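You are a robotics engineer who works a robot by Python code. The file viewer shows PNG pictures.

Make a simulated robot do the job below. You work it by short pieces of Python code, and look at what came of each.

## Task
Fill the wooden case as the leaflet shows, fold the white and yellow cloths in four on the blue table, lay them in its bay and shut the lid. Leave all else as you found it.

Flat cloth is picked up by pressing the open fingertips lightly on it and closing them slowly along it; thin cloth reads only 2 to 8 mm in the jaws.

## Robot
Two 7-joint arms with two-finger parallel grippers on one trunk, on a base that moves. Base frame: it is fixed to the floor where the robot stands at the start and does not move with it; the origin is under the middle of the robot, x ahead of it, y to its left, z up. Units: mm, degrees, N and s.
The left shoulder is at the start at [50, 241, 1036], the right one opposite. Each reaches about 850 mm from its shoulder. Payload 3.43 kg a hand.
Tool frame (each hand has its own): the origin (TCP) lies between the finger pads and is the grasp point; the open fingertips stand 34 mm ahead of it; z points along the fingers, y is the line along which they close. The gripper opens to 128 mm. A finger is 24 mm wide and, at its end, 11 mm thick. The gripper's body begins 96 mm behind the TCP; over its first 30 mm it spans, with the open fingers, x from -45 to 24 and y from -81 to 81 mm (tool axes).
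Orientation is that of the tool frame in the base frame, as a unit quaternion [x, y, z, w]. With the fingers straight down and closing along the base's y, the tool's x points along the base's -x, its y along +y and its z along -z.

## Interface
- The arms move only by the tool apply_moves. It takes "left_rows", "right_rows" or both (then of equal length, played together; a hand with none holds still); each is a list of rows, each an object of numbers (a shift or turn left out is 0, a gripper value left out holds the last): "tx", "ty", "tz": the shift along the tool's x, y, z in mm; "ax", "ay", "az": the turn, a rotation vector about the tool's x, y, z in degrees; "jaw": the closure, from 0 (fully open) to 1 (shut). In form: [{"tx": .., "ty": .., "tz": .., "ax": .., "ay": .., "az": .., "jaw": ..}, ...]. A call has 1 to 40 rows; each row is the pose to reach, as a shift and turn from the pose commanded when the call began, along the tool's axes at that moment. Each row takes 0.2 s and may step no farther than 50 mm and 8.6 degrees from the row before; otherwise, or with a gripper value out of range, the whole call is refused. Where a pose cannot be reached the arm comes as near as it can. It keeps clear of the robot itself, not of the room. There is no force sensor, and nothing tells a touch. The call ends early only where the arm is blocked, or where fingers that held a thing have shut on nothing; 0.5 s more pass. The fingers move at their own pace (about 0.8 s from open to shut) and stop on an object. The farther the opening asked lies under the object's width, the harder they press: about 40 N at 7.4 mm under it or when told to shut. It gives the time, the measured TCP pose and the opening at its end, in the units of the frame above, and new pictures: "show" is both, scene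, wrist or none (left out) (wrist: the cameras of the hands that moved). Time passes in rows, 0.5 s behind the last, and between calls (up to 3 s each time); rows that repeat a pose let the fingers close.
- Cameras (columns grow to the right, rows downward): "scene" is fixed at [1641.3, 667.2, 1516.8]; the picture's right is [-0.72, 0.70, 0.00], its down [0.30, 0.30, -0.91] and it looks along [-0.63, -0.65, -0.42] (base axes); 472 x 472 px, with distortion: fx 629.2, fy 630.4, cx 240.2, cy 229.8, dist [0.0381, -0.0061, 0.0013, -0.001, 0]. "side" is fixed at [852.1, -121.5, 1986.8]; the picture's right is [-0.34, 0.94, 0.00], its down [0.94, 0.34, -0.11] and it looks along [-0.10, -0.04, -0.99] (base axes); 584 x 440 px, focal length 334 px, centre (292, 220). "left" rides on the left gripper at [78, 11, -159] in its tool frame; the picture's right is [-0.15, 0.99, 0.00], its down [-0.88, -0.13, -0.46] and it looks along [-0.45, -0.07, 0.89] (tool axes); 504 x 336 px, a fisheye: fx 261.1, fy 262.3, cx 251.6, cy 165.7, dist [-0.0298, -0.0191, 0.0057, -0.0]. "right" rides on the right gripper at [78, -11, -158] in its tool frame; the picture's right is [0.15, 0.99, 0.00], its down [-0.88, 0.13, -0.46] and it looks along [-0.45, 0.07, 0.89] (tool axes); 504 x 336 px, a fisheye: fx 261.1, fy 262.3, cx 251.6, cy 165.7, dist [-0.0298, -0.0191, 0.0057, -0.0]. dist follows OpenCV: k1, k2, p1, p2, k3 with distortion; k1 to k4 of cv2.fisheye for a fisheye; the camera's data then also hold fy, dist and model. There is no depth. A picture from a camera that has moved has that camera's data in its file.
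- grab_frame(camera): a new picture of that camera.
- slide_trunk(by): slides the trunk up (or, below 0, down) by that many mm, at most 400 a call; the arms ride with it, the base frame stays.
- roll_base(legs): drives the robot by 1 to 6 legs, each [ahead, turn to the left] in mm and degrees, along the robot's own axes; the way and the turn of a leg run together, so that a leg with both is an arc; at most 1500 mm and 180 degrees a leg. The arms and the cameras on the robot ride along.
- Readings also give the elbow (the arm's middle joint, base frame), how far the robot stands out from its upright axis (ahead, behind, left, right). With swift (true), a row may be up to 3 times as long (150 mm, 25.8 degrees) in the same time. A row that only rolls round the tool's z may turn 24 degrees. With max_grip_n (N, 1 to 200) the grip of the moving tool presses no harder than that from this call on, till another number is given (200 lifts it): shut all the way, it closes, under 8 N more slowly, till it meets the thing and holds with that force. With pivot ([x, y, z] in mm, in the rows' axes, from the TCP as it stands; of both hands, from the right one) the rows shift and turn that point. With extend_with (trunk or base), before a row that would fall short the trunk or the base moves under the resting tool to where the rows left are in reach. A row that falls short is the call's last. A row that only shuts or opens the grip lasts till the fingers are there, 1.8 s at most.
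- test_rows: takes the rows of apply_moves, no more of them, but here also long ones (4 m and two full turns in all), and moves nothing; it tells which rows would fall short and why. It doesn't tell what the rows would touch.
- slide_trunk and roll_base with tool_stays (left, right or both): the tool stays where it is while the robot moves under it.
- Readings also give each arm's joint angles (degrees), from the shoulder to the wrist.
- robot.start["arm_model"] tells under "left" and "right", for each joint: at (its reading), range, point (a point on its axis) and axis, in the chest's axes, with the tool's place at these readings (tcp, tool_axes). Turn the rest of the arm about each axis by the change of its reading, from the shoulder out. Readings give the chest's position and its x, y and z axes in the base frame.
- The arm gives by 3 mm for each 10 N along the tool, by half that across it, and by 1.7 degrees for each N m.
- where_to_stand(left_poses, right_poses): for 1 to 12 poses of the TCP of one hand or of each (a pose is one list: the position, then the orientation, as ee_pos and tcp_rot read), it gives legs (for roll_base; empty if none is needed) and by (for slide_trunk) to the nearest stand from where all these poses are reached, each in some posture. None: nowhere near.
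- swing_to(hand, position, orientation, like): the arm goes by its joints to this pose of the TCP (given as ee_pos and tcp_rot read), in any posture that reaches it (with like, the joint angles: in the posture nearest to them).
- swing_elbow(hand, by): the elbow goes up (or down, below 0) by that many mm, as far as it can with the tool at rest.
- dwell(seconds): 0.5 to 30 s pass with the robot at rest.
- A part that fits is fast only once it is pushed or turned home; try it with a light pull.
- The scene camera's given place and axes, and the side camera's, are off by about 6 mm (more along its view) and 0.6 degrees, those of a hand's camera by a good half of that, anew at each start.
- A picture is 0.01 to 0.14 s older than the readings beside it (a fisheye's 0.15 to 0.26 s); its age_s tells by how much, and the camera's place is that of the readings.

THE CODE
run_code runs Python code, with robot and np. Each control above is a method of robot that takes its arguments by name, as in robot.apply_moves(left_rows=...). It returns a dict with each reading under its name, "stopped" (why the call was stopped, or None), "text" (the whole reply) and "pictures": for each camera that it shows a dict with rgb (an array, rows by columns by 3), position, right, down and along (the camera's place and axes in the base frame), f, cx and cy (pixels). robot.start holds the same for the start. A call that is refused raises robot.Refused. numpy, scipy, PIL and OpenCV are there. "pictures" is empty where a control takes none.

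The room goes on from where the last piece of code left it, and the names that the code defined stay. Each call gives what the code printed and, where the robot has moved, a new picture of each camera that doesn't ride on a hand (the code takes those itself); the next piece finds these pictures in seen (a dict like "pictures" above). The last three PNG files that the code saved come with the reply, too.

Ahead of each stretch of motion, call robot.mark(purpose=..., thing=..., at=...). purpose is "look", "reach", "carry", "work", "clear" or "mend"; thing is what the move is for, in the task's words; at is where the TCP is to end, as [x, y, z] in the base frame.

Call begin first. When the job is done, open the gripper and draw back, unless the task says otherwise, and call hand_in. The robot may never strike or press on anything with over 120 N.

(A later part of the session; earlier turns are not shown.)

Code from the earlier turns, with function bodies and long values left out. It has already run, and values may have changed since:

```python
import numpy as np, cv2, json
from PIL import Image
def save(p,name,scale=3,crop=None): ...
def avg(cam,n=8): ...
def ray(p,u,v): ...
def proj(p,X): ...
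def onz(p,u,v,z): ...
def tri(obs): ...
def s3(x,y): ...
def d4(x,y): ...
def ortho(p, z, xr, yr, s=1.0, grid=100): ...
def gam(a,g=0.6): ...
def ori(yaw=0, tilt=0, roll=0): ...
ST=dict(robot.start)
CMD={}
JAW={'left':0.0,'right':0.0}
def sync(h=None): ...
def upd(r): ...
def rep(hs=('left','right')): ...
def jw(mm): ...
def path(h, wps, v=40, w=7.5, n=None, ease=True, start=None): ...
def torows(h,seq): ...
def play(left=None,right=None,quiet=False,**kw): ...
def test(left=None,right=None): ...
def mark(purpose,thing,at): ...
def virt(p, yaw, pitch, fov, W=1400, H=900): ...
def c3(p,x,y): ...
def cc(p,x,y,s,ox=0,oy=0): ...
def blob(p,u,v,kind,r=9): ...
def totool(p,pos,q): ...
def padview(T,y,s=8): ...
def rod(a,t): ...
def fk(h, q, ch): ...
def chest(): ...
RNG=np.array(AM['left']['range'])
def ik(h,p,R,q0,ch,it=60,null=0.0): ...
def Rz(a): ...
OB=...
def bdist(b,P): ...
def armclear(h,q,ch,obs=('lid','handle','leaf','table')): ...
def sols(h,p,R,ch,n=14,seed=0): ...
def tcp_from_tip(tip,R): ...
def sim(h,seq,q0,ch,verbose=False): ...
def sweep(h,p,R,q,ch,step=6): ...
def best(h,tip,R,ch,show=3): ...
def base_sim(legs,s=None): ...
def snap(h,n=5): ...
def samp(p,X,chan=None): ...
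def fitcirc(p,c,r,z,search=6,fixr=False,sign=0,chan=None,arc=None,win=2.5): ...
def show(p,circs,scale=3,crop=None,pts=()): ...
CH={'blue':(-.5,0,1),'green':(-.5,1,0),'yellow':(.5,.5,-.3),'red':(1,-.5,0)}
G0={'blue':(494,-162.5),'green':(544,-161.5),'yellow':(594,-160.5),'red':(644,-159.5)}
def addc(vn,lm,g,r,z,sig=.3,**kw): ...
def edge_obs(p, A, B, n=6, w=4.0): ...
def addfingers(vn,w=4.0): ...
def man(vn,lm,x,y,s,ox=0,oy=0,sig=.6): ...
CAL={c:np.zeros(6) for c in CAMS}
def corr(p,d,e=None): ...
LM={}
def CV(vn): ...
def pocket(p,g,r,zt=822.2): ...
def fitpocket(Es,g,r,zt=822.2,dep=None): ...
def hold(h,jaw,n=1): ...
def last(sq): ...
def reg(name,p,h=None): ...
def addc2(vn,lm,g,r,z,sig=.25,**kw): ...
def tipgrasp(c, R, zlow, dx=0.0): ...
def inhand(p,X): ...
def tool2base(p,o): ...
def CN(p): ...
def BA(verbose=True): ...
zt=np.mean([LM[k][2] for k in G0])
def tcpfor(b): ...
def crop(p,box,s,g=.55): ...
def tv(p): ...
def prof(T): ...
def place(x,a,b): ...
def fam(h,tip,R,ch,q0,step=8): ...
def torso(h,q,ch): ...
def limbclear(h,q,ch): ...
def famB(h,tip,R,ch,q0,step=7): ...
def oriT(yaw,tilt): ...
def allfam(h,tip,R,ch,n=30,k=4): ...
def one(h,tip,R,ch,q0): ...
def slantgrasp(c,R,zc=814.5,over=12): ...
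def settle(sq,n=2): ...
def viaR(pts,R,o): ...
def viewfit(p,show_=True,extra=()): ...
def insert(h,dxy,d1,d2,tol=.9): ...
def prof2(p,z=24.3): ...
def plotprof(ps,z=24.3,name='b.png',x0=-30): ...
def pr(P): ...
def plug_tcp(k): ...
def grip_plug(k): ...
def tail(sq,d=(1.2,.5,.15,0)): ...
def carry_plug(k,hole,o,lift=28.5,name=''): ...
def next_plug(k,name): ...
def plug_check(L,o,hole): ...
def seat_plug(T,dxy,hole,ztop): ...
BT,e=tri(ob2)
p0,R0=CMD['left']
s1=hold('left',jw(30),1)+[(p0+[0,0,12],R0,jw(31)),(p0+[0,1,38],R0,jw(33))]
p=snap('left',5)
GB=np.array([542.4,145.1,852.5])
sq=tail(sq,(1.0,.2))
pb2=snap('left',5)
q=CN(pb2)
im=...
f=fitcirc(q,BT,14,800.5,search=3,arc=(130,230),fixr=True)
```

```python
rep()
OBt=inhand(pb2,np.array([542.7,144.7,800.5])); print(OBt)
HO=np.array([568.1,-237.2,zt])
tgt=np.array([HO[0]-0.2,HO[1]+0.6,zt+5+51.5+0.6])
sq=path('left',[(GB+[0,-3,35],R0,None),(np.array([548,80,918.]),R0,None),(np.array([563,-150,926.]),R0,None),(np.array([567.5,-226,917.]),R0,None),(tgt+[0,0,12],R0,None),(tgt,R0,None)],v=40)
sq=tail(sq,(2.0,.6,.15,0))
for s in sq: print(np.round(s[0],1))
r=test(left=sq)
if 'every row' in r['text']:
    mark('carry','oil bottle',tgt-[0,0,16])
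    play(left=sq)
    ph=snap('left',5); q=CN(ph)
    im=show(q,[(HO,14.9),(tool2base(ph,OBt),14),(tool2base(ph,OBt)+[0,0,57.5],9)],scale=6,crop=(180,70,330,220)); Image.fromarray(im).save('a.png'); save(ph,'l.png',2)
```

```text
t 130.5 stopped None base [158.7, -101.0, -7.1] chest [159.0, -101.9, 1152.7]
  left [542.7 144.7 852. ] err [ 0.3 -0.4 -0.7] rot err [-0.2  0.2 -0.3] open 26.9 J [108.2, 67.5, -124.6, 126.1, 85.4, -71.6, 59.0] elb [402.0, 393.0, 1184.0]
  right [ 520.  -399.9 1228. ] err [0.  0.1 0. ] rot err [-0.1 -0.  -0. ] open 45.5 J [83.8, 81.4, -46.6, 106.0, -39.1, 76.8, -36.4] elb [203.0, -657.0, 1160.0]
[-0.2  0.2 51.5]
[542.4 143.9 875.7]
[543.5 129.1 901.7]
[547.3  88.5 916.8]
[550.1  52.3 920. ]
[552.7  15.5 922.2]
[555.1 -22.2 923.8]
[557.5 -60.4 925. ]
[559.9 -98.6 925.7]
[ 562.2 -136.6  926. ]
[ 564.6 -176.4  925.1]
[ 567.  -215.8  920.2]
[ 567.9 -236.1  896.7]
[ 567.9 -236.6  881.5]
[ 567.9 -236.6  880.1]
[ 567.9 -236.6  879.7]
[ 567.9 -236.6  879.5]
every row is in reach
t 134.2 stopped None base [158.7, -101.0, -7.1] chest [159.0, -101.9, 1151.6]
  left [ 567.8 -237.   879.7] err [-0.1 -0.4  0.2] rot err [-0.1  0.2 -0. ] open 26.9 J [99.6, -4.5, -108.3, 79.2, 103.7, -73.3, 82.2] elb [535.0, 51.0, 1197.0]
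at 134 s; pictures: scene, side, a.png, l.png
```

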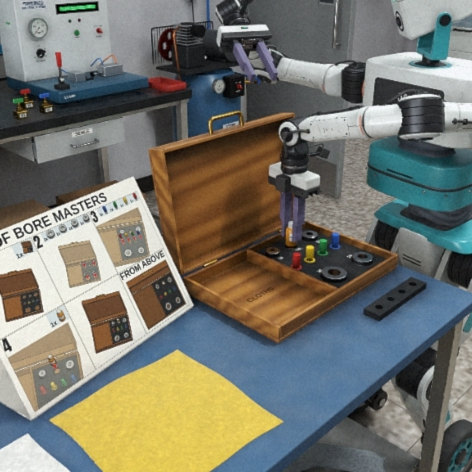

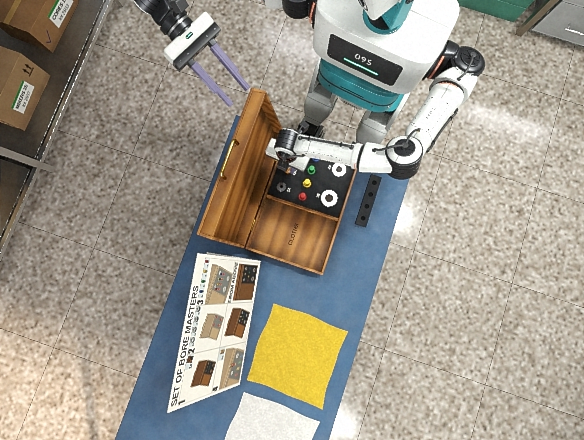

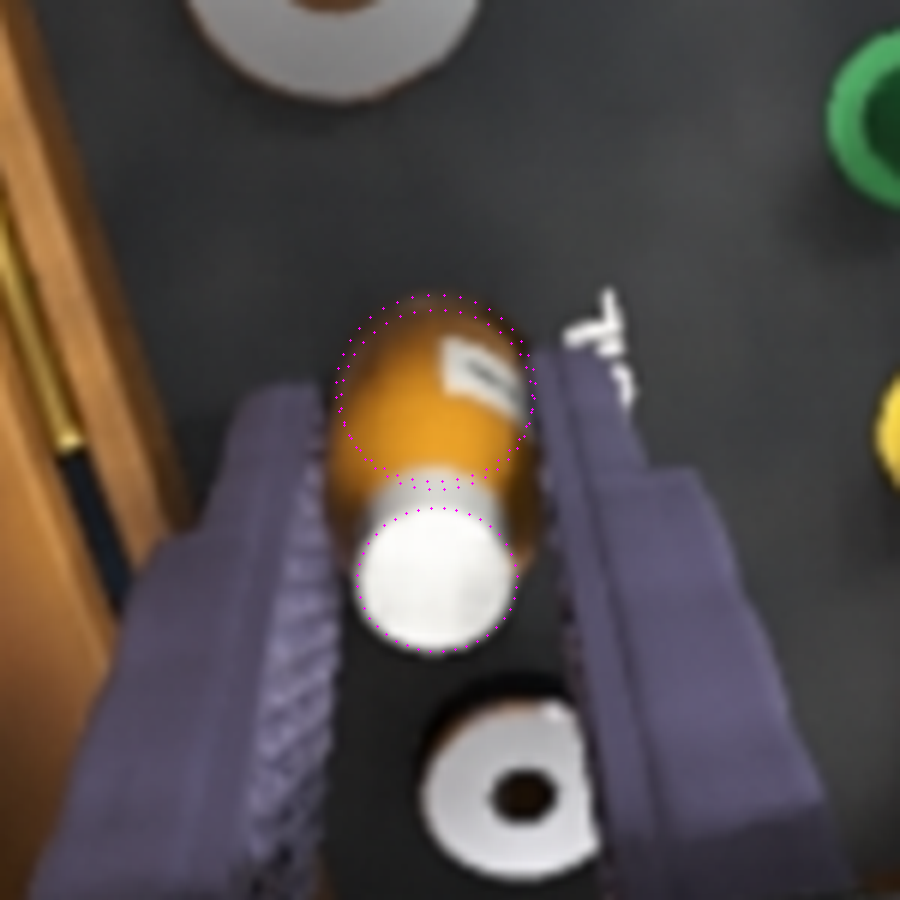

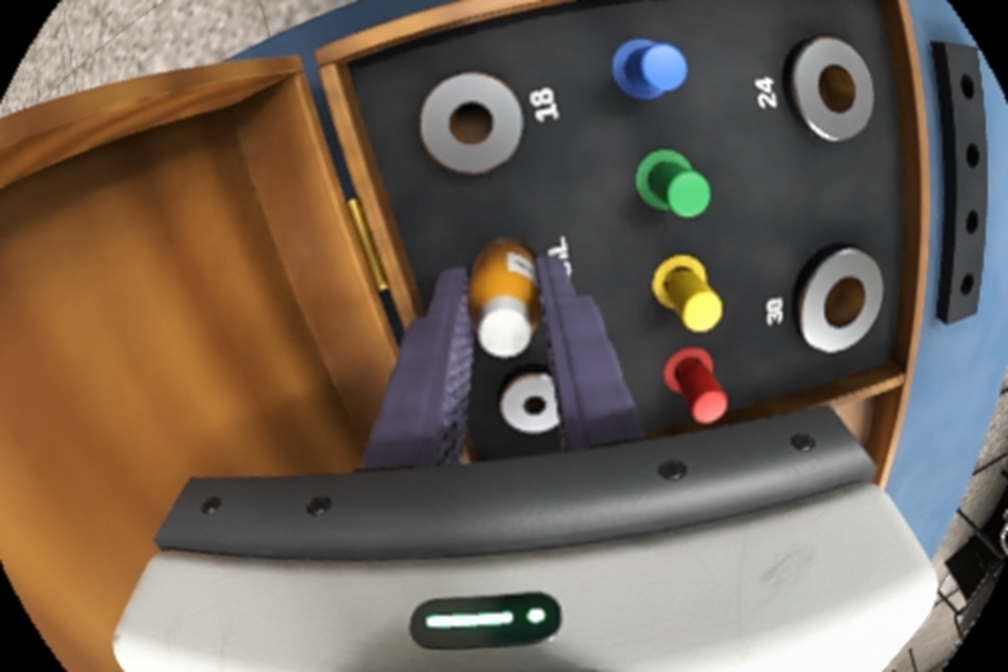

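```python
ph=snap('left',8); q=CN(ph)
for arc in [(118,218),(130,225),(140,210)]:
    f=fitcirc(q,HO,14.9,zt,search=1,fixr=True,chan=(1,0,-.8),arc=arc,win=1.2); print(f['c'],f['res'],f['n'])
f=fitcirc(q,tool2base(ph,OBt)+[0,0,57.5],9,tool2base(ph,OBt)[2]+57.5,search=2); print('cap',f['c'],f['r'],f['res'], inhand(ph,f['c']))
print('bottom',tool2base(ph,OBt))
print({k:np.round(v,1) for k,v in LM.items()})
# coloured rims around plugs still show
for k in G0:
    f=fitcirc(q,LM[k],13.5,LM[k][2],search=2,chan=CH[k],arc=(120,290),fixr=True); print(k,np.round(f['c']-LM[k],2),f['res'],f['n'])
a=ph['rgb'].astype(float)[105:165,222:285]
d=np.clip((a[...,0]-a[...,2]+8)*6,0,255).astype(np.uint8)
pp=dict(q); g=ph['rgb'].astype(float); pp['rgb']=np.repeat(np.clip((g[...,0]-g[...,2]+8)*5,0,255).astype(np.uint8)[...,None],3,2)
im=show(pp,[(HO,14.9)],scale=14,crop=(222,105,285,165)); Image.fromarray(im).save('a.png')
```

```text
[ 569.6 -238.1  822.4] 0.05947785464150801 34
[ 568.6 -236.5  822.4] 0.22693525348258348 34
[ 568.5 -235.9  822.4] 0.17443568895342487 33
cap [ 567.6 -237.2  885.7] 8.950826139868674 0.07207047778859987 [ 0.2 -0.2 -6. ]
bottom [ 567.8 -236.9  828.2]
{'blue': array([ 491.4, -161.1,  822.4]), 'cfl': array([874.5,  -1.1, 839.5]), 'cfr': array([446.5, -10.5, 836.3]), 'green': array([ 541.4, -160. ,  822.4]), 'lt1': array([ 453.3, -341.3, 1115.8]), 'r18': array([953.3, -32.3, 823.2]), 'r30': array([705.7, 110.6, 822.4]), 'red': array([ 641.4, -158. ,  822.4]), 'wc': array([1336.6, -119.1,  801. ]), 'yc1': array([1027. , -125.2,  801. ]), 'yc2': array([1029. ,  148.8,  800.7]), 'yc3': array([1296.1, -122.2,  800.8]), 'yellow': array([ 591.4, -159.1,  822.4]), 'pb': array([593.9,  68.5, 847.1]), 'pg': array([503.9,  66.2, 847.1]), 'pr': array([548.9,  67.7, 847.1]), 'py':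 array([638.8,  69.4, 847.1]), 'leafc': array([ 935.3, -410.2,  808.4]), 'lidb0': array([ 453.2, -337.4,  838.2]), 'r12': array([ 818.5, -365.7,  827.9]), 'r24': array([ 662.7, -372.8,  827.9])}
blue [0.7 1.2 0. ] 0.052939465436502076 45
green [0.6 1.1 0. ] 0.07435986476052481 48
yellow [0.3 1.1 0. ] 0.08667321125505723 48
red [0.3 1.1 0. ] 0.08396285424070982 48
at 134 s; pictures: a.png
```

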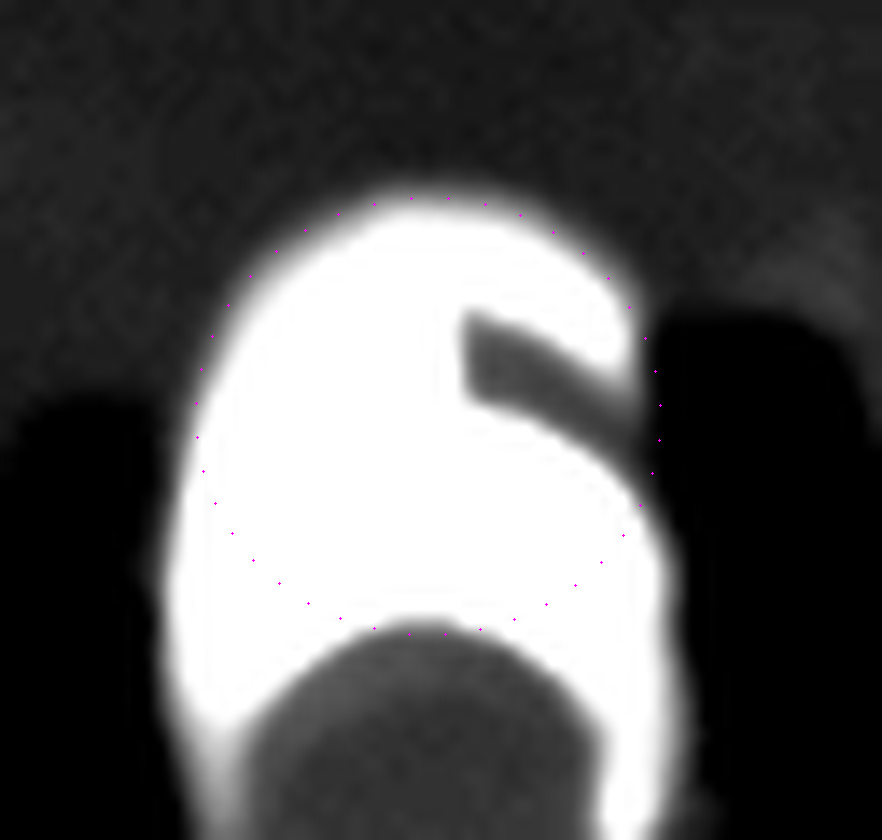

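```python
pc=CMD['left'][0].copy(); xy=pc[:2]+[0.8,0.9]
sq=[(np.array([xy[0],xy[1],z]),R0,JAW['left']) for z in (877.5,875.5,873,869.5,866,863.8,863.0)]
mark('carry','oil bottle',sq[-1][0])
play(left=sq)
ph2=snap('left',5); q=CN(ph2)
f=fitcirc(q,tool2base(ph2,OBt)+[0,0,57.5],9,tool2base(ph2,OBt)[2]+57.5,search=3); print('cap',f['c'],f['r'],f['res'], inhand(ph2,f['c']))
im=show(q,[(HO+[.5,1.1,0],14.9),(tool2base(ph2,OBt)+[0,0,57.5],9)],scale=6,crop=(180,70,330,220)); Image.fromarray(im).save('a.png')
```

```text
t 135.9 stopped None base [158.7, -101.0, -7.1] chest [159.0, -101.9, 1151.6]
  left [ 568.6 -236.   863.1] err [-0.1 -0.3  0.1] rot err [ 0.   0.2 -0. ] open 26.9 J [97.8, -4.7, -109.4, 78.6, 102.3, -72.2, 82.1] elb [536.0, 50.0, 1187.0]
cap [ 568.6 -236.2  869.1] 8.896387851024983 0.06771810469711603 [-0.  -0.2 -6. ]
at 136 s; pictures: scene, side, a.png
```

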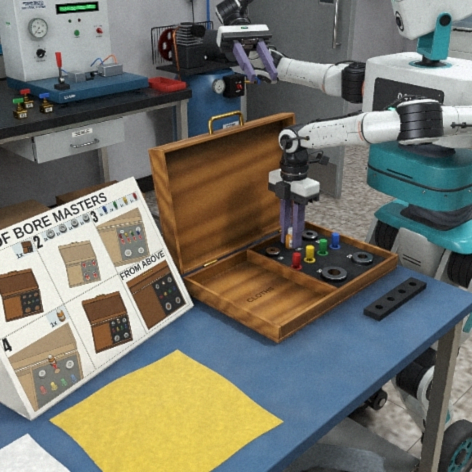

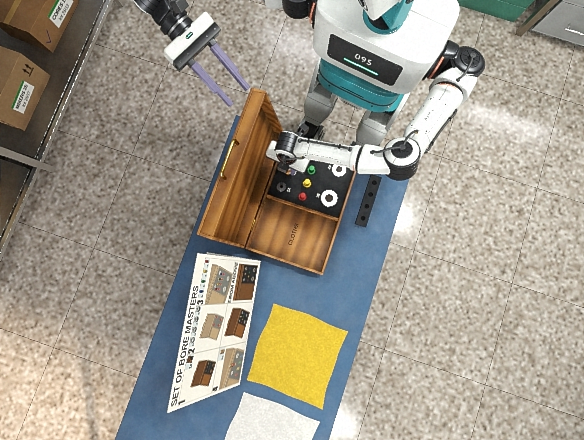

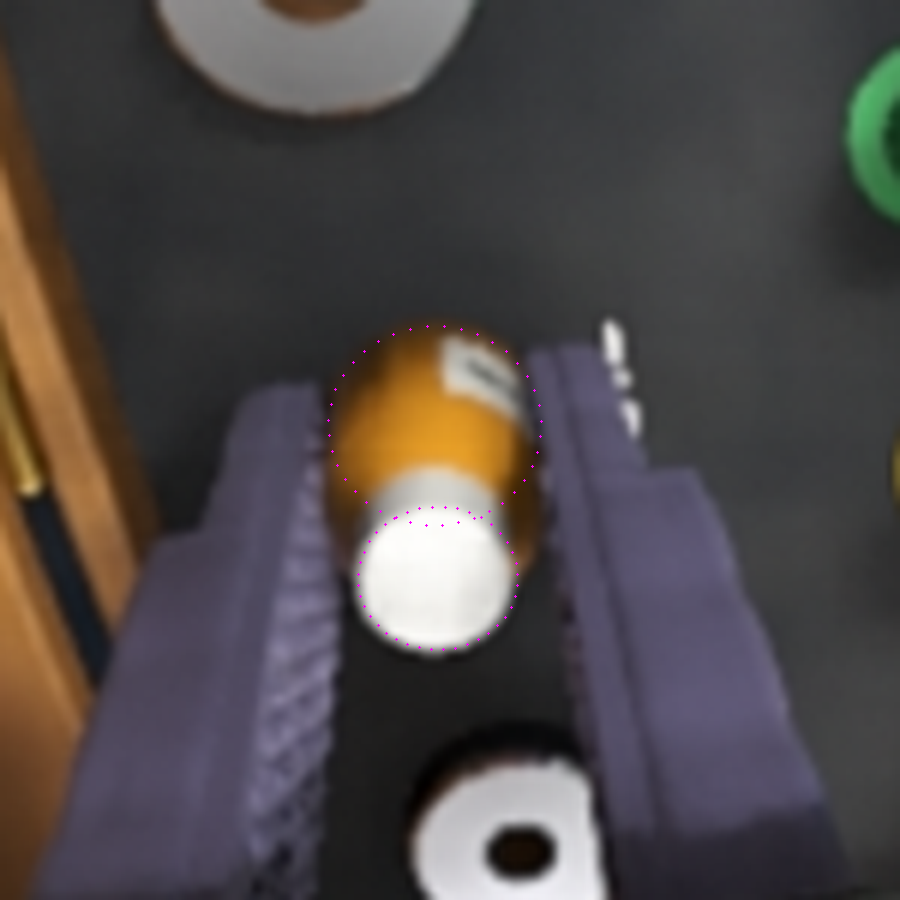

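```python
def nice(h,p,R,ch,q0):
    q,e,a,pts=ik(h,np.array(p,float),R,q0,ch,150)
    if e>1 or a>.5: return 'UNREACH %.0f %.0f'%(e,a)
    sw=sweep(h,np.array(p,float),R,q,ch,10) or [(q,pts[3],armclear(h,q,ch),0)]
    b=max(sw,key=lambda t:np.sort(np.minimum(t[0]-RNG[:,0],RNG[:,1]-t[0]))[:3]@[1,.3,.1])
    return '%s elb %s margin %.0f torso %s'%(np.round(b[0]).astype(int),np.round(b[1]).astype(int),np.minimum(b[0]-RNG[:,0],RNG[:,1]-b[0]).min(),torso(h,b[0],ch))
qL=np.array([99,20,-110,90,100,-72,69.]); qR=np.array([99,20,110,90,-100,72,-69.])
for cz in (1150,):
  ch=(1317,430,cz,-90)
  print('chest z',cz)
  for nm,xl,xr in (('yellow',1284,1041),('white',1596,1351)):
    for y in (-100,130):
        for yl,yr in ((-90,-90),(-180,0)):
            print(nm,y,'L',yl,nice('left',(xl,y,834),ori(yl),ch,qL))
            for q0 in (qR,np.array([99,20,-110,90,100,-72,69.])):
                print(nm,y,'R',yr,nice('right',(xr,y,834),ori(yr),ch,q0))
```

```text
chest z 1150
yellow -100 L -90 [  86   -3 -100   55   92  -80   58] elb [1525   72 1123] margin 20 torso 46
yellow -100 R -90 UNREACH 82 15
yellow -100 R -90 [  90   43 -105   82   92  -75   38] elb [ 877  141 1144] margin 40 torso 126
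yellow -100 L -180 [ 84  -2 -96  56  88 -82 -32] elb [1526   73 1114] margin 21 torso 46
yellow -100 R 0 [ 112  -22  143   82 -123  -53 -128] elb [1180  103 1243] margin 1 torso 15
yellow -100 R 0 [  88   44 -101   82   90  -77  -52] elb [ 876  143 1136] margin 38 torso 127
yellow 130 L -90 [  89    6 -104  111   84  -77  106] elb [1570   70 1140] margin 29 torso 50
yellow 130 R -90 UNREACH 42 6
yellow 130 R -90 [ 61  73 -78 136  73 -85  63] elb [ 785  284 1102] margin 8 torso 127
yellow 130 L -180 [  86    6 -102  111   82  -80   15] elb [1573   71 1127] margin 29 torso 64
yellow 130 R 0 UNREACH 193 44
yellow 130 R 0 [ 59  73 -76 136  73 -86 -27] elb [ 785  285 1099] margin 8 torso 130
white -100 L -90 [  90   44 -105   82   92  -75   38] elb [1758  142 1145] margin 40 torso 127
white -100 R -90 UNREACH 70 10
white -100 R -90 [  86   -3 -100   55   92  -80   58] elb [1110   72 1123] margin 20 torso 46
white -100 L -180 [  88   44 -101   82   90  -77  -52] elb [1759  144 1136] margin 38 torso 127
white -100 R 0 UNREACH 75 11
white -100 R 0 [ 84  -2 -96  55  88 -82 -32] elb [1109   73 1114] margin 21 torso 46
white 130 L -90 [ 61  74 -78 136  73 -85  62] elb [1851  286 1103] margin 8 torso 130
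white 130 R -90 UNREACH 247 31
white 130 R -90 [  89    6 -104  111   84  -77  106] elb [1065   70 1140] margin 29 torso 50
white 130 L -180 [ 59  74 -76 136  73 -85 -28] elb [1851  287 1101] margin 8 torso 133
white 130 R 0 UNREACH 463 46
white 130 R 0 [  86    6 -102  111   82  -80   15] elb [1062   71 1127] margin 29 torso 63
at 136 s; pictures: none, as the robot has not moved
```

```python
p0,R0=CMD['left']
mark('clear','oil bottle',[530,-40,960])
s1=hold('left',jw(40),1)
play(left=s1,quiet=True,max_grip_n=200)
sq=[(p0+[0,0,15],R0,jw(41)),(p0+[0,1,45],R0,jw(42))]
sq+=path('left',[(np.array([560,-170,945.]),ori(-18),jw(44)),(np.array([530,-40,960.]),ori(-52),jw(44))],v=45,start=sq[-1])
sq=tail(sq,(.5,0))
r=test(left=sq)
if 'every row' in r['text']: play(left=sq)
pc_=snap('left',5); save(pc_,'l.png',2)
print(robot.start['stands out'],ST['stands out'])
print(OB)
```

```text
every row is in reach
t 139.2 stopped None base [158.7, -101.0, -7.1] chest [159.0, -102.1, 1151.7]
  left [530.1 -40.2 960. ] err [ 0.1 -0.2 -0. ] rot err [ 0.1 -0.1 -0.2] open 43.9 J [109.5, 34.1, -102.3, 119.6, 103.5, -81.4, 37.7] elb [509.0, 257.0, 1237.0]
[420.0, 280.0, 300.0, 520.0] [440.0, 280.0, 460.0, 610.0]
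{'lid': (array([ 668., -337.,  974.]), array([[ 1. , -0. ,  0. ],
       [ 0. ,  1. , -0.2],
       [ 0. ,  0.2,  1. ]]), array([214.,  20., 142.])), 'handle': (array([ 668., -366., 1130.]), array([[ 1. , -0. ,  0. ],
       [ 0. ,  1. , -0.2],
       [ 0. ,  0.2,  1. ]]), array([52.,  6., 20.])), 'case': (array([ 664., -150.,  818.]), array([[ 1., -0.,  0.],
       [ 0.,  1.,  0.],
       [ 0.,  0.,  1.]]), array([213., 141.,  19.])), 'table': (array([1040., -147.,  780.]), array([[ 1., -0.,  0.],
       [ 0.,  1.,  0.],
       [ 0.,  0.,  1.]]), array([620., 338.,  19.])), 'leaf': (array([1125., -330.,  930.]), array([[ 1. , -0.2,  0. ],
       [ 0.2,  1. ,  0. ],
       [ 0. ,  0. ,  1. ]]), array([208.,  55., 132.]))}
at 139 s; pictures: scene, side, l.png
```

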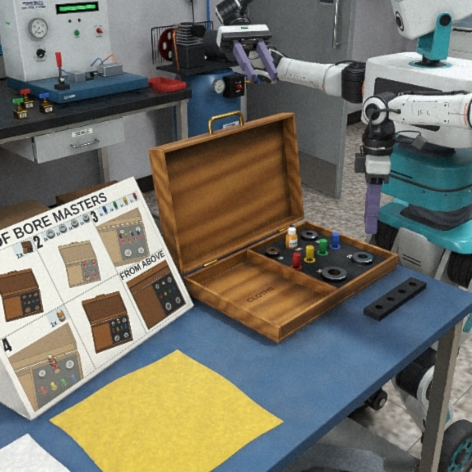

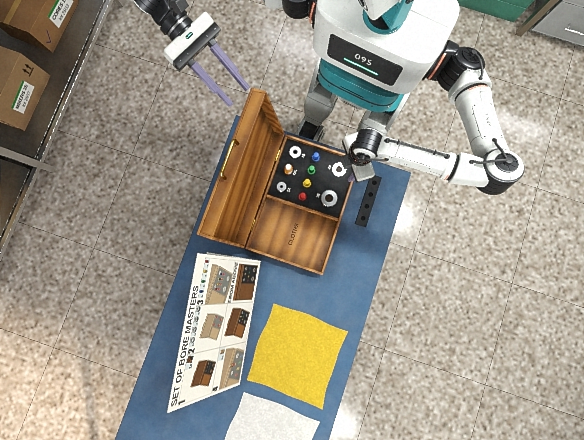

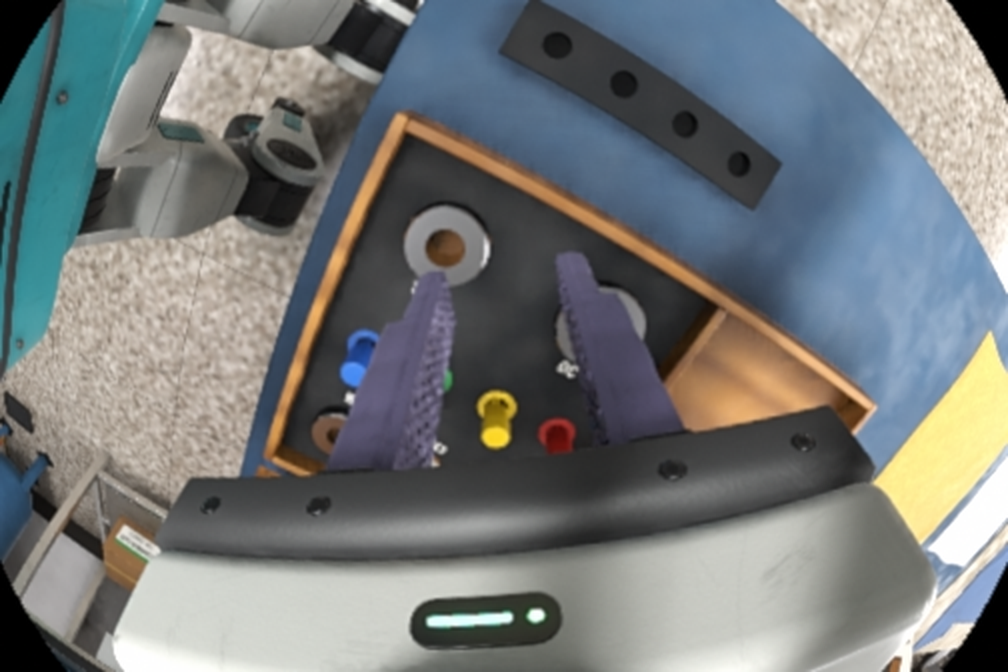

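```python
SC1=avg('scene',12); SD1=avg('side',12)
save(SC1,'a.png',5,(230,190,420,310))
sd=corr(SD1,CAL['side'])
Image.fromarray(ortho(sd,801,(980,1700),(-200,260),1.6,50)).save('b.png')
legs=[[-180,97],[340,0],[628,-90],[700,0],[200,-90]]
tr=base_sim(legs); print(np.round(tr[19::20]))
for dz in (0,70):
    w=[]
    for s in tr:
        ch=(s[0],s[1],1151.7+dz,s[2])
        w.append([armclear(h,np.array(ST[h+'_joint angles']),ch)[0] for h in('left','right')])
    w=np.array(w); print(dz,w.min(0),w.argmin(0))
print(np.min(np.linalg.norm(tr[20:,:2]-[435,130],axis=1)))
save(SC1,'c.png',4,(0,170,200,430))
```

```text
[[  39. -206.   90.]
 [  40.  134.   90.]
 [ 440.  533.   -0.]
 [1140.  532.   -0.]
 [1268.  404.  -90.]]
0 [208 -19] [99 11]
70 [217  32] [99 12]
395.2225552384225
at 139 s; pictures: a.png, b.png, c.png
```

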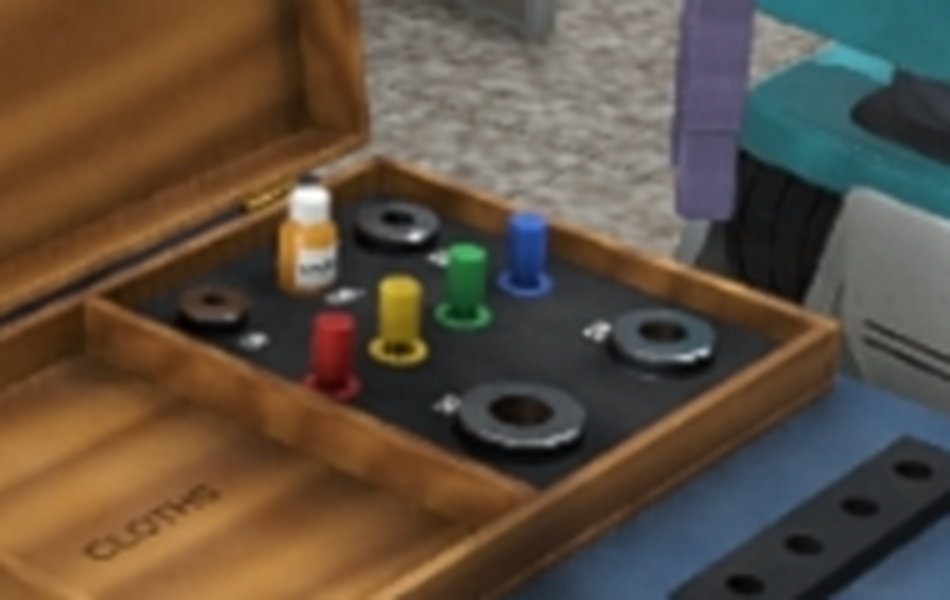

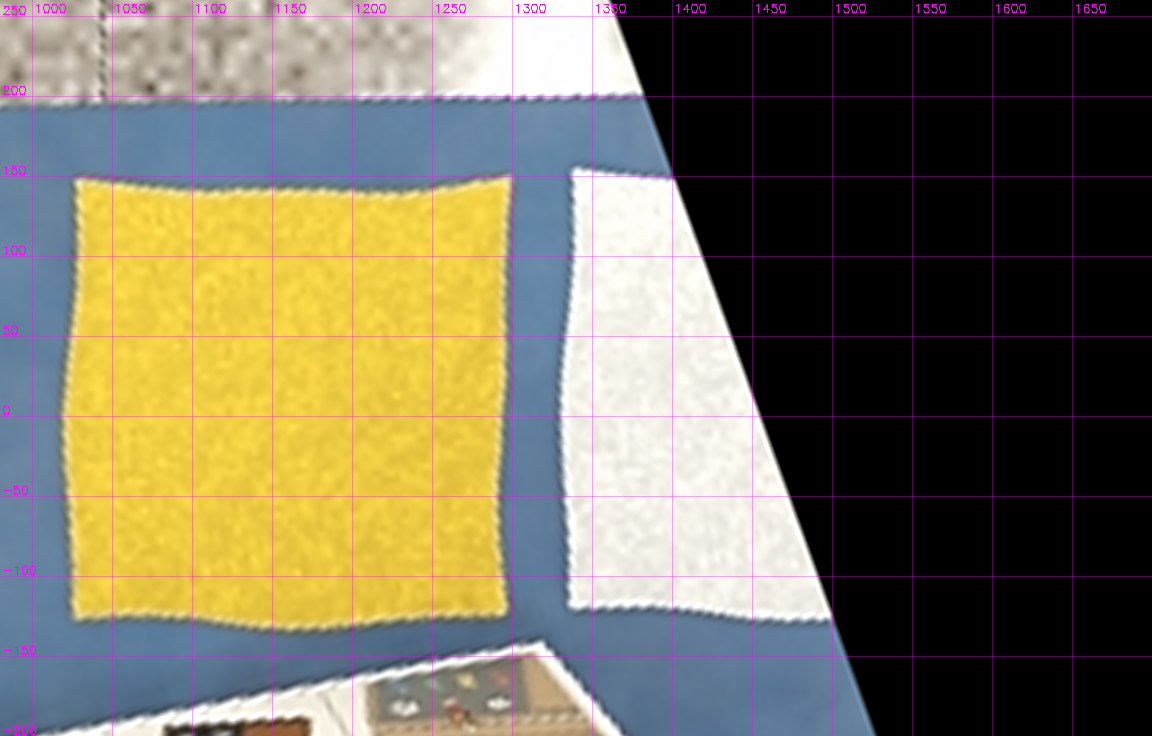

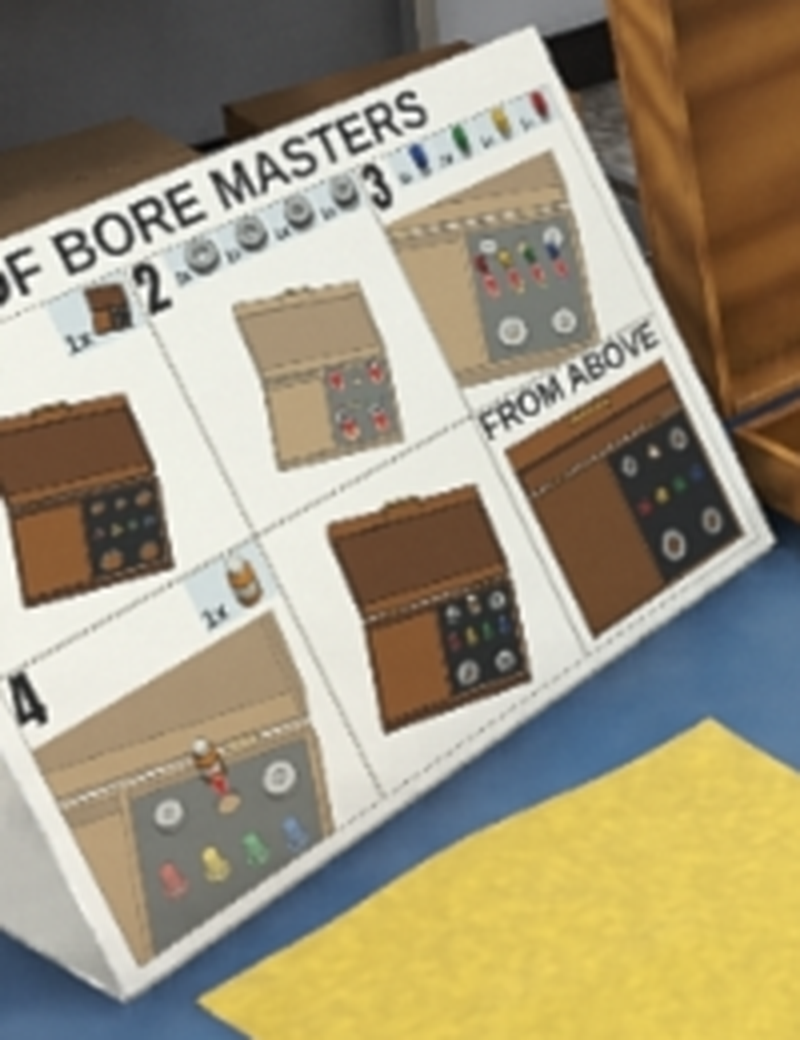

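```python
mark('reach','yellow cloth',[1041,-100,900])
r=robot.swing_elbow(hand='right',by=90); upd(r); rep()
legs=[[-200,97],[415,0],[640,-90]]
tr=base_sim(legs); print(np.round(tr[19::20]))
w=np.array([[armclear(h,np.array(ST[h+'_joint angles']),(s[0],s[1],chest()[2],s[2]))[0] for h in('left','right')] for s in tr]); print(w.min(0),w.argmin(0))
if w.min()>40:
    r=robot.roll_base(legs=legs); upd(r); sync(); print(r['stopped']); rep()
```

```text
t 141.6 stopped None base [158.7, -101.0, -7.1] chest [159.0, -101.9, 1151.3]
  left [530.1 -40.2 959.7] err [ 0.1 -0.2 -0.3] rot err [ 0.1 -0.1 -0.1] open 43.9 J [109.4, 34.1, -102.1, 119.6, 103.4, -81.5, 37.8] elb [510.0, 257.0, 1236.1]
  right [ 520.  -399.9 1227.9] err [ 0.   0.1 -0.1] rot err [-0.1 -0.1  0.1] open 45.5 J [160.0, 81.6, -130.3, 105.8, -28.6, 70.9, -45.6] elb [174.0, -654.0, 1204.0]
[[  26. -218.   90.]
 [  27.  197.   90.]
 [ 435.  604.   -0.]]
[236  11] [ 0 12]
at 142 s; pictures: scene, side
```

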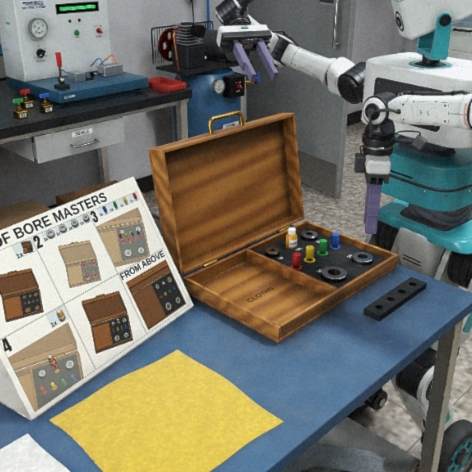

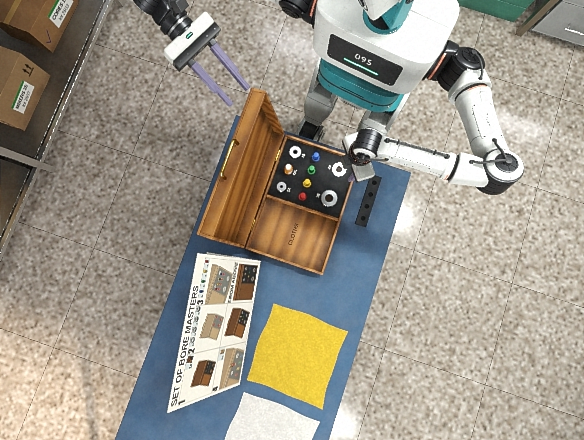

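```python
for legs in ([[-280,97]],[[-340,97]],[[-400,97]],[[-120,0],[-160,97]],[[-200,0],[-100,97]],[[-250,7],[0,60]],[[-300,30],[0,37]],[[-330,60]]):
    tr=base_sim(legs+[[300,0]])
    w=np.array([[armclear(h,np.array(ST[h+'_joint angles']),(s[0],s[1],chest()[2],s[2]))[0] for h in('left','right')] for s in tr]); print(legs,np.round(tr[-21]),w.min(0),w.argmin(0))
sd=corr(SD1,CAL['side'])
Image.fromarray(ortho(sd,0,(-1000,1800),(-1500,1500),.33,250)).save('b.png')
```

```text
[[-280, 97]] [ -27. -265.   90.] [236  20] [ 0 13]
[[-340, 97]] [ -67. -300.   90.] [237  22] [ 0 14]
[[-400, 97]] [-107. -335.   90.] [237  29] [ 0 16]
[[-120, 0], [-160, 97]] [ -67. -180.   90.] [208  30] [ 0 32]
[[-200, 0], [-100, 97]] [-106. -135.   90.] [208  43] [ 0 32]
[[-250, 7], [0, 60]] [-91. -85.  60.] [211  44] [ 0 38]
[[-300, 30], [0, 37]] [-135. -142.   60.] [217  51] [ 0 41]
[[-330, 60]] [-132. -224.   53.] [226  28] [ 0 31]
at 142 s; pictures: b.png
```

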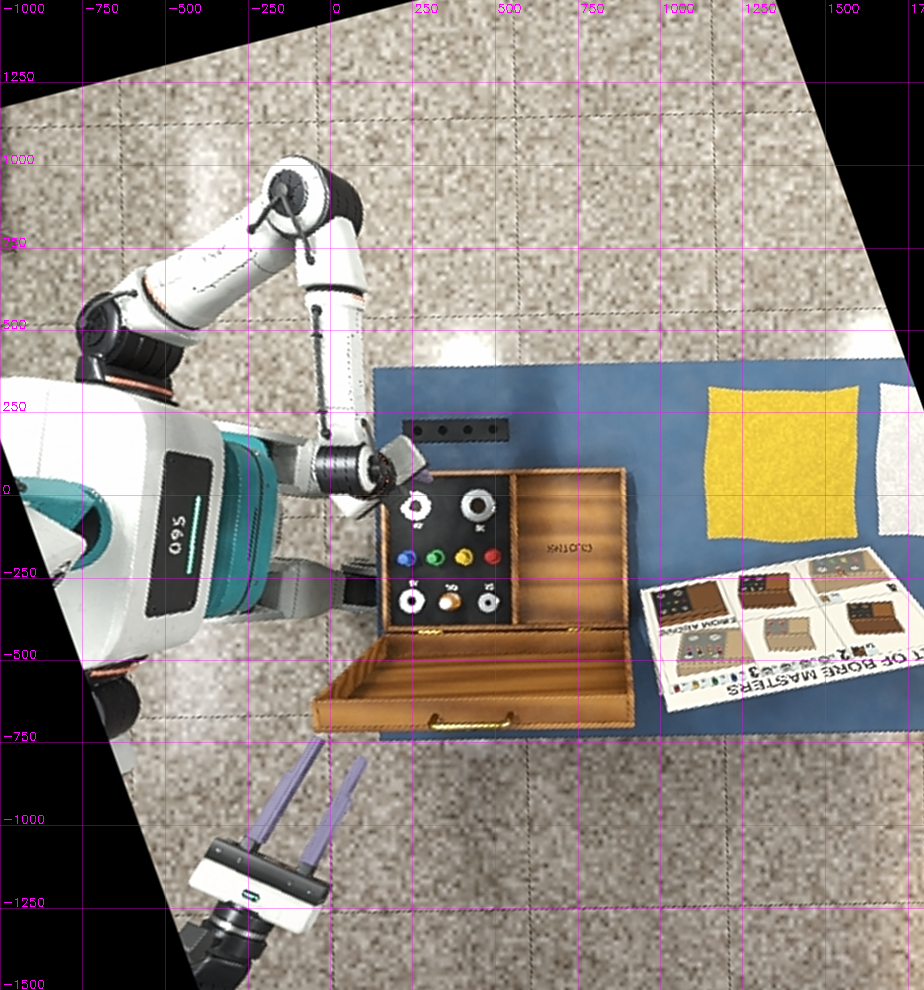

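```python
legs=[[-260,7],[0,70],[410,0],[560,-70]]
tr=base_sim(legs); print(np.round(tr[19::20]))
w=np.array([[armclear(h,np.array(ST[h+'_joint angles']),(s[0],s[1],chest()[2],s[2]))[0] for h in('left','right')] for s in tr]); print(w.min(0),w.argmin(0))
if w.min()>40:
    mark('reach','yellow cloth',[1041,-100,900])
    r=robot.roll_base(legs=legs); upd(r); sync(); print(r['stopped']); rep()
    save(snap('left',3),'l.png',2); save(snap('right',3),'r.png',2)
```

```text
[[-101.  -85.   -0.]
 [-101.  -85.   70.]
 [  40.  300.   70.]
 [ 472.  601.   -0.]]
[211  48] [ 0 35]
None
t 151.9 stopped None base [473.9, 587.1, -1.4] chest [477.3, 588.5, 1151.8]
  left [839.9 687.2 959.2] err [0. 0. 0.] rot err [0. 0. 0.] open 43.9 J [109.2, 34.0, -102.2, 119.7, 103.2, -81.5, 37.9] elb [790.0, 980.0, 1236.0]
  right [ 866.6  328.4 1228. ] err [0. 0. 0.] rot err [0. 0. 0.] open 45.5 J [164.4, 81.0, -135.4, 105.8, -27.6, 70.5, -46.4] elb [546.0, 42.0, 1208.0]
at 152 s; pictures: scene, side, l.png, r.png
```

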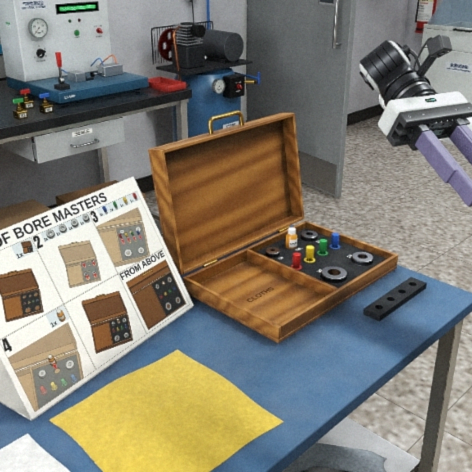

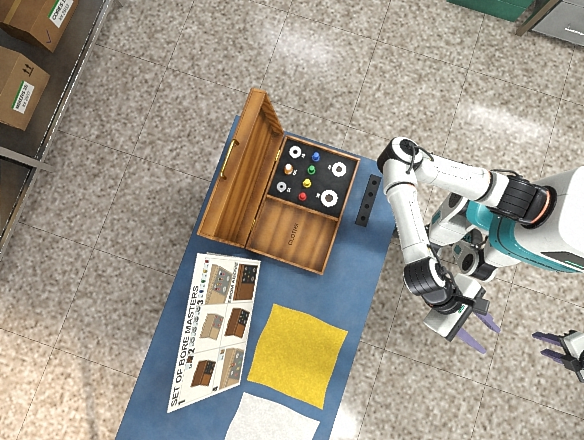

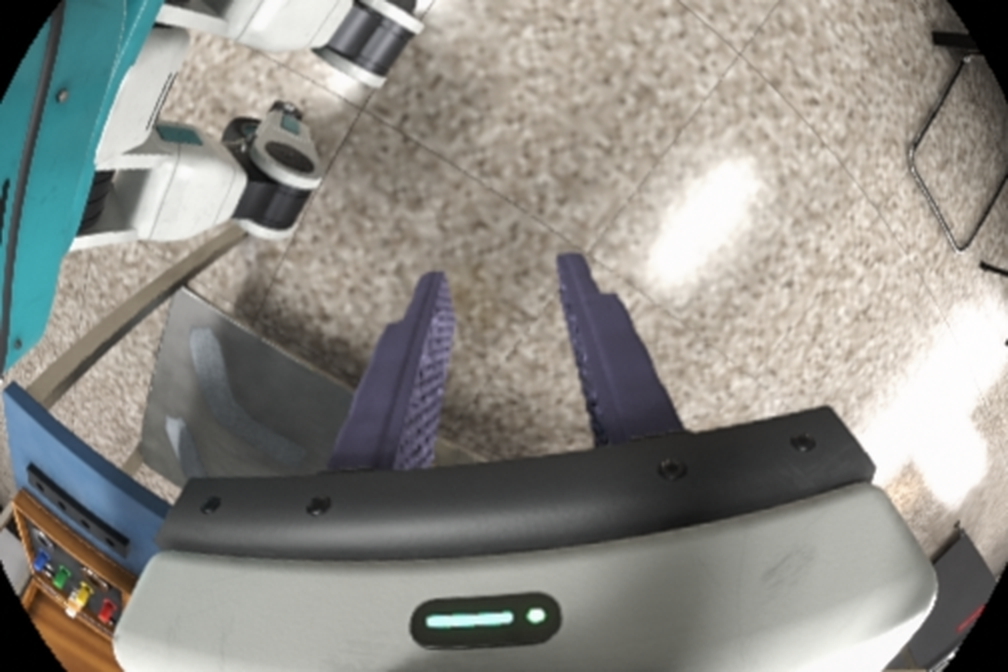

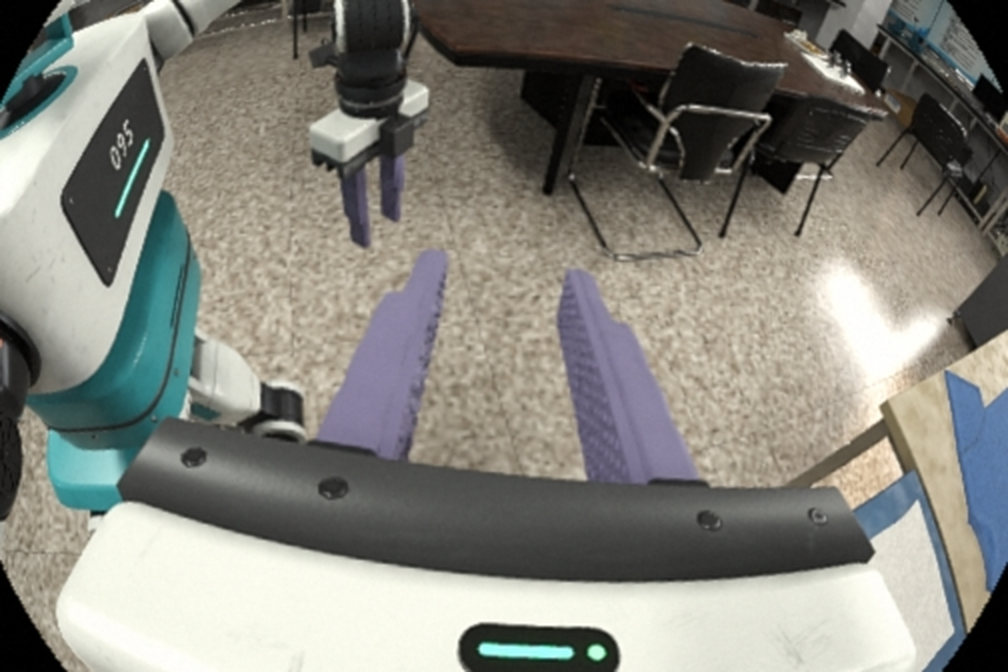

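```python
legs=[[758,0],[138,-87.6],[42,0]]
tr=base_sim(legs); print(np.round(tr[19::20]))
w=np.array([[armclear(h,np.array(ST[h+'_joint angles']),(s[0],s[1],chest()[2],s[2]))[0] for h in('left','right')] for s in tr]); print(w.min(0),w.argmin(0))
if w.min()>40:
    r=robot.roll_base(legs=legs); upd(r); sync(); print(r['stopped']); rep()
    pl=snap('left',5); pr=snap('right',5); save(pl,'l.png',2); save(pr,'r.png',2)
```

```text
[[1232.  569.   -1.]
 [1320.  480.  -89.]
 [1320.  438.  -89.]]
[255 241] [35 19]
None
t 160.7 stopped None base [1326.4, 439.6, -87.7] chest [1325.6, 444.4, 1151.9]
  left [1446.4   88.8  959.4] err [0. 0. 0.] rot err [0. 0. 0.] open 43.9 J [109.2, 34.1, -102.1, 119.7, 103.2, -81.5, 37.9] elb [1736.0, 156.0, 1236.0]
  right [1089.6   39.8 1228.2] err [0. 0. 0.] rot err [0. 0. 0.] open 45.5 J [164.2, 81.1, -135.2, 105.8, -27.7, 70.6, -46.4] elb [784.0, 342.0, 1208.0]
at 161 s; pictures: scene, side, l.png, r.png
```

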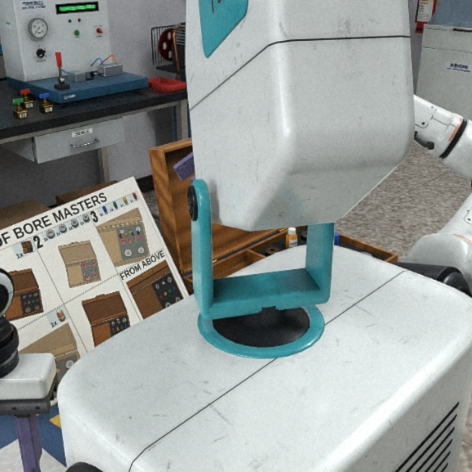

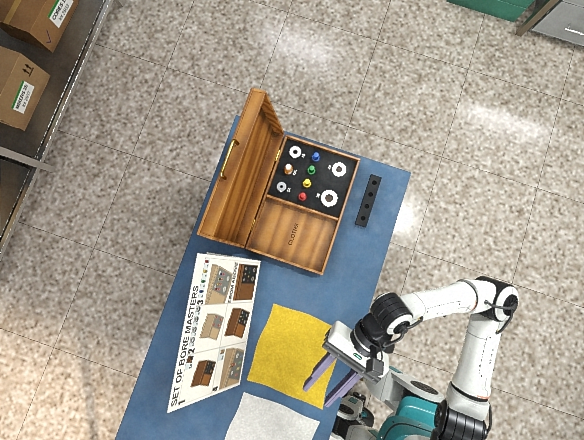

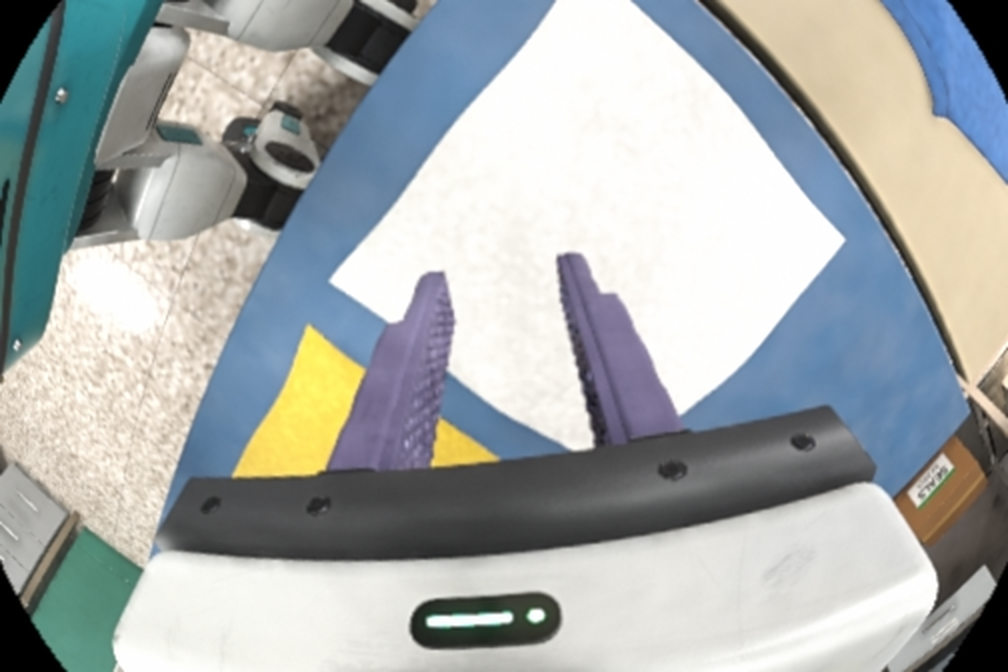

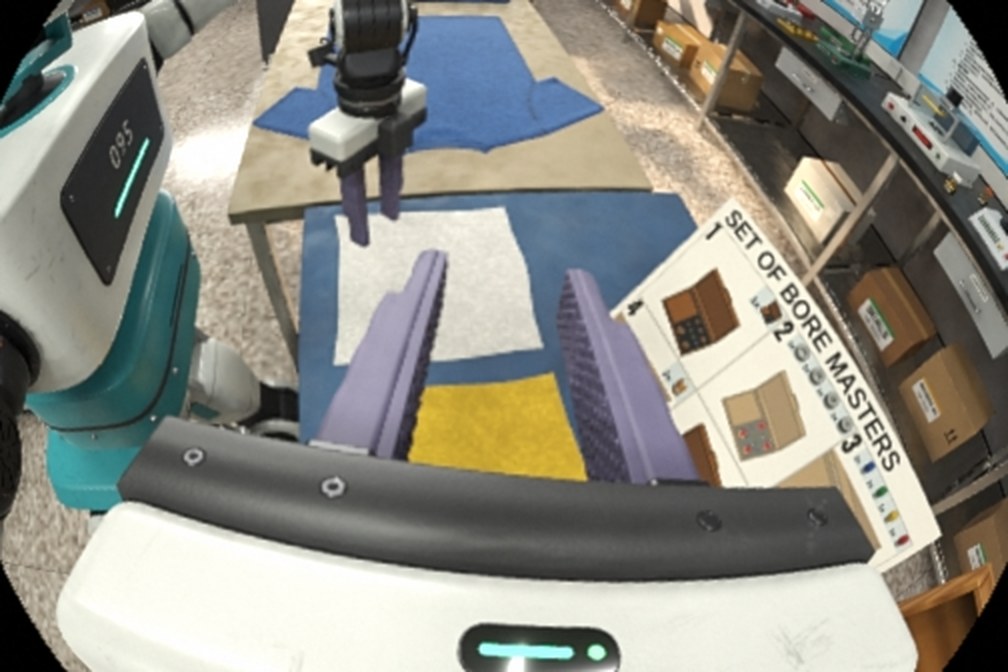

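```python
ql=CN(pl); qr=CN(pr)
a=ortho(ql,801,(1250,1700),(-200,260),1.6,50); b=ortho(qr,801,(1250,1700),(-200,260),1.6,50)
Image.fromarray(np.hstack([a,b])).save('a.png')
save(pl,'l.png',4,(130,0,450,230))
```

```text
at 161 s; pictures: a.png, l.png
```

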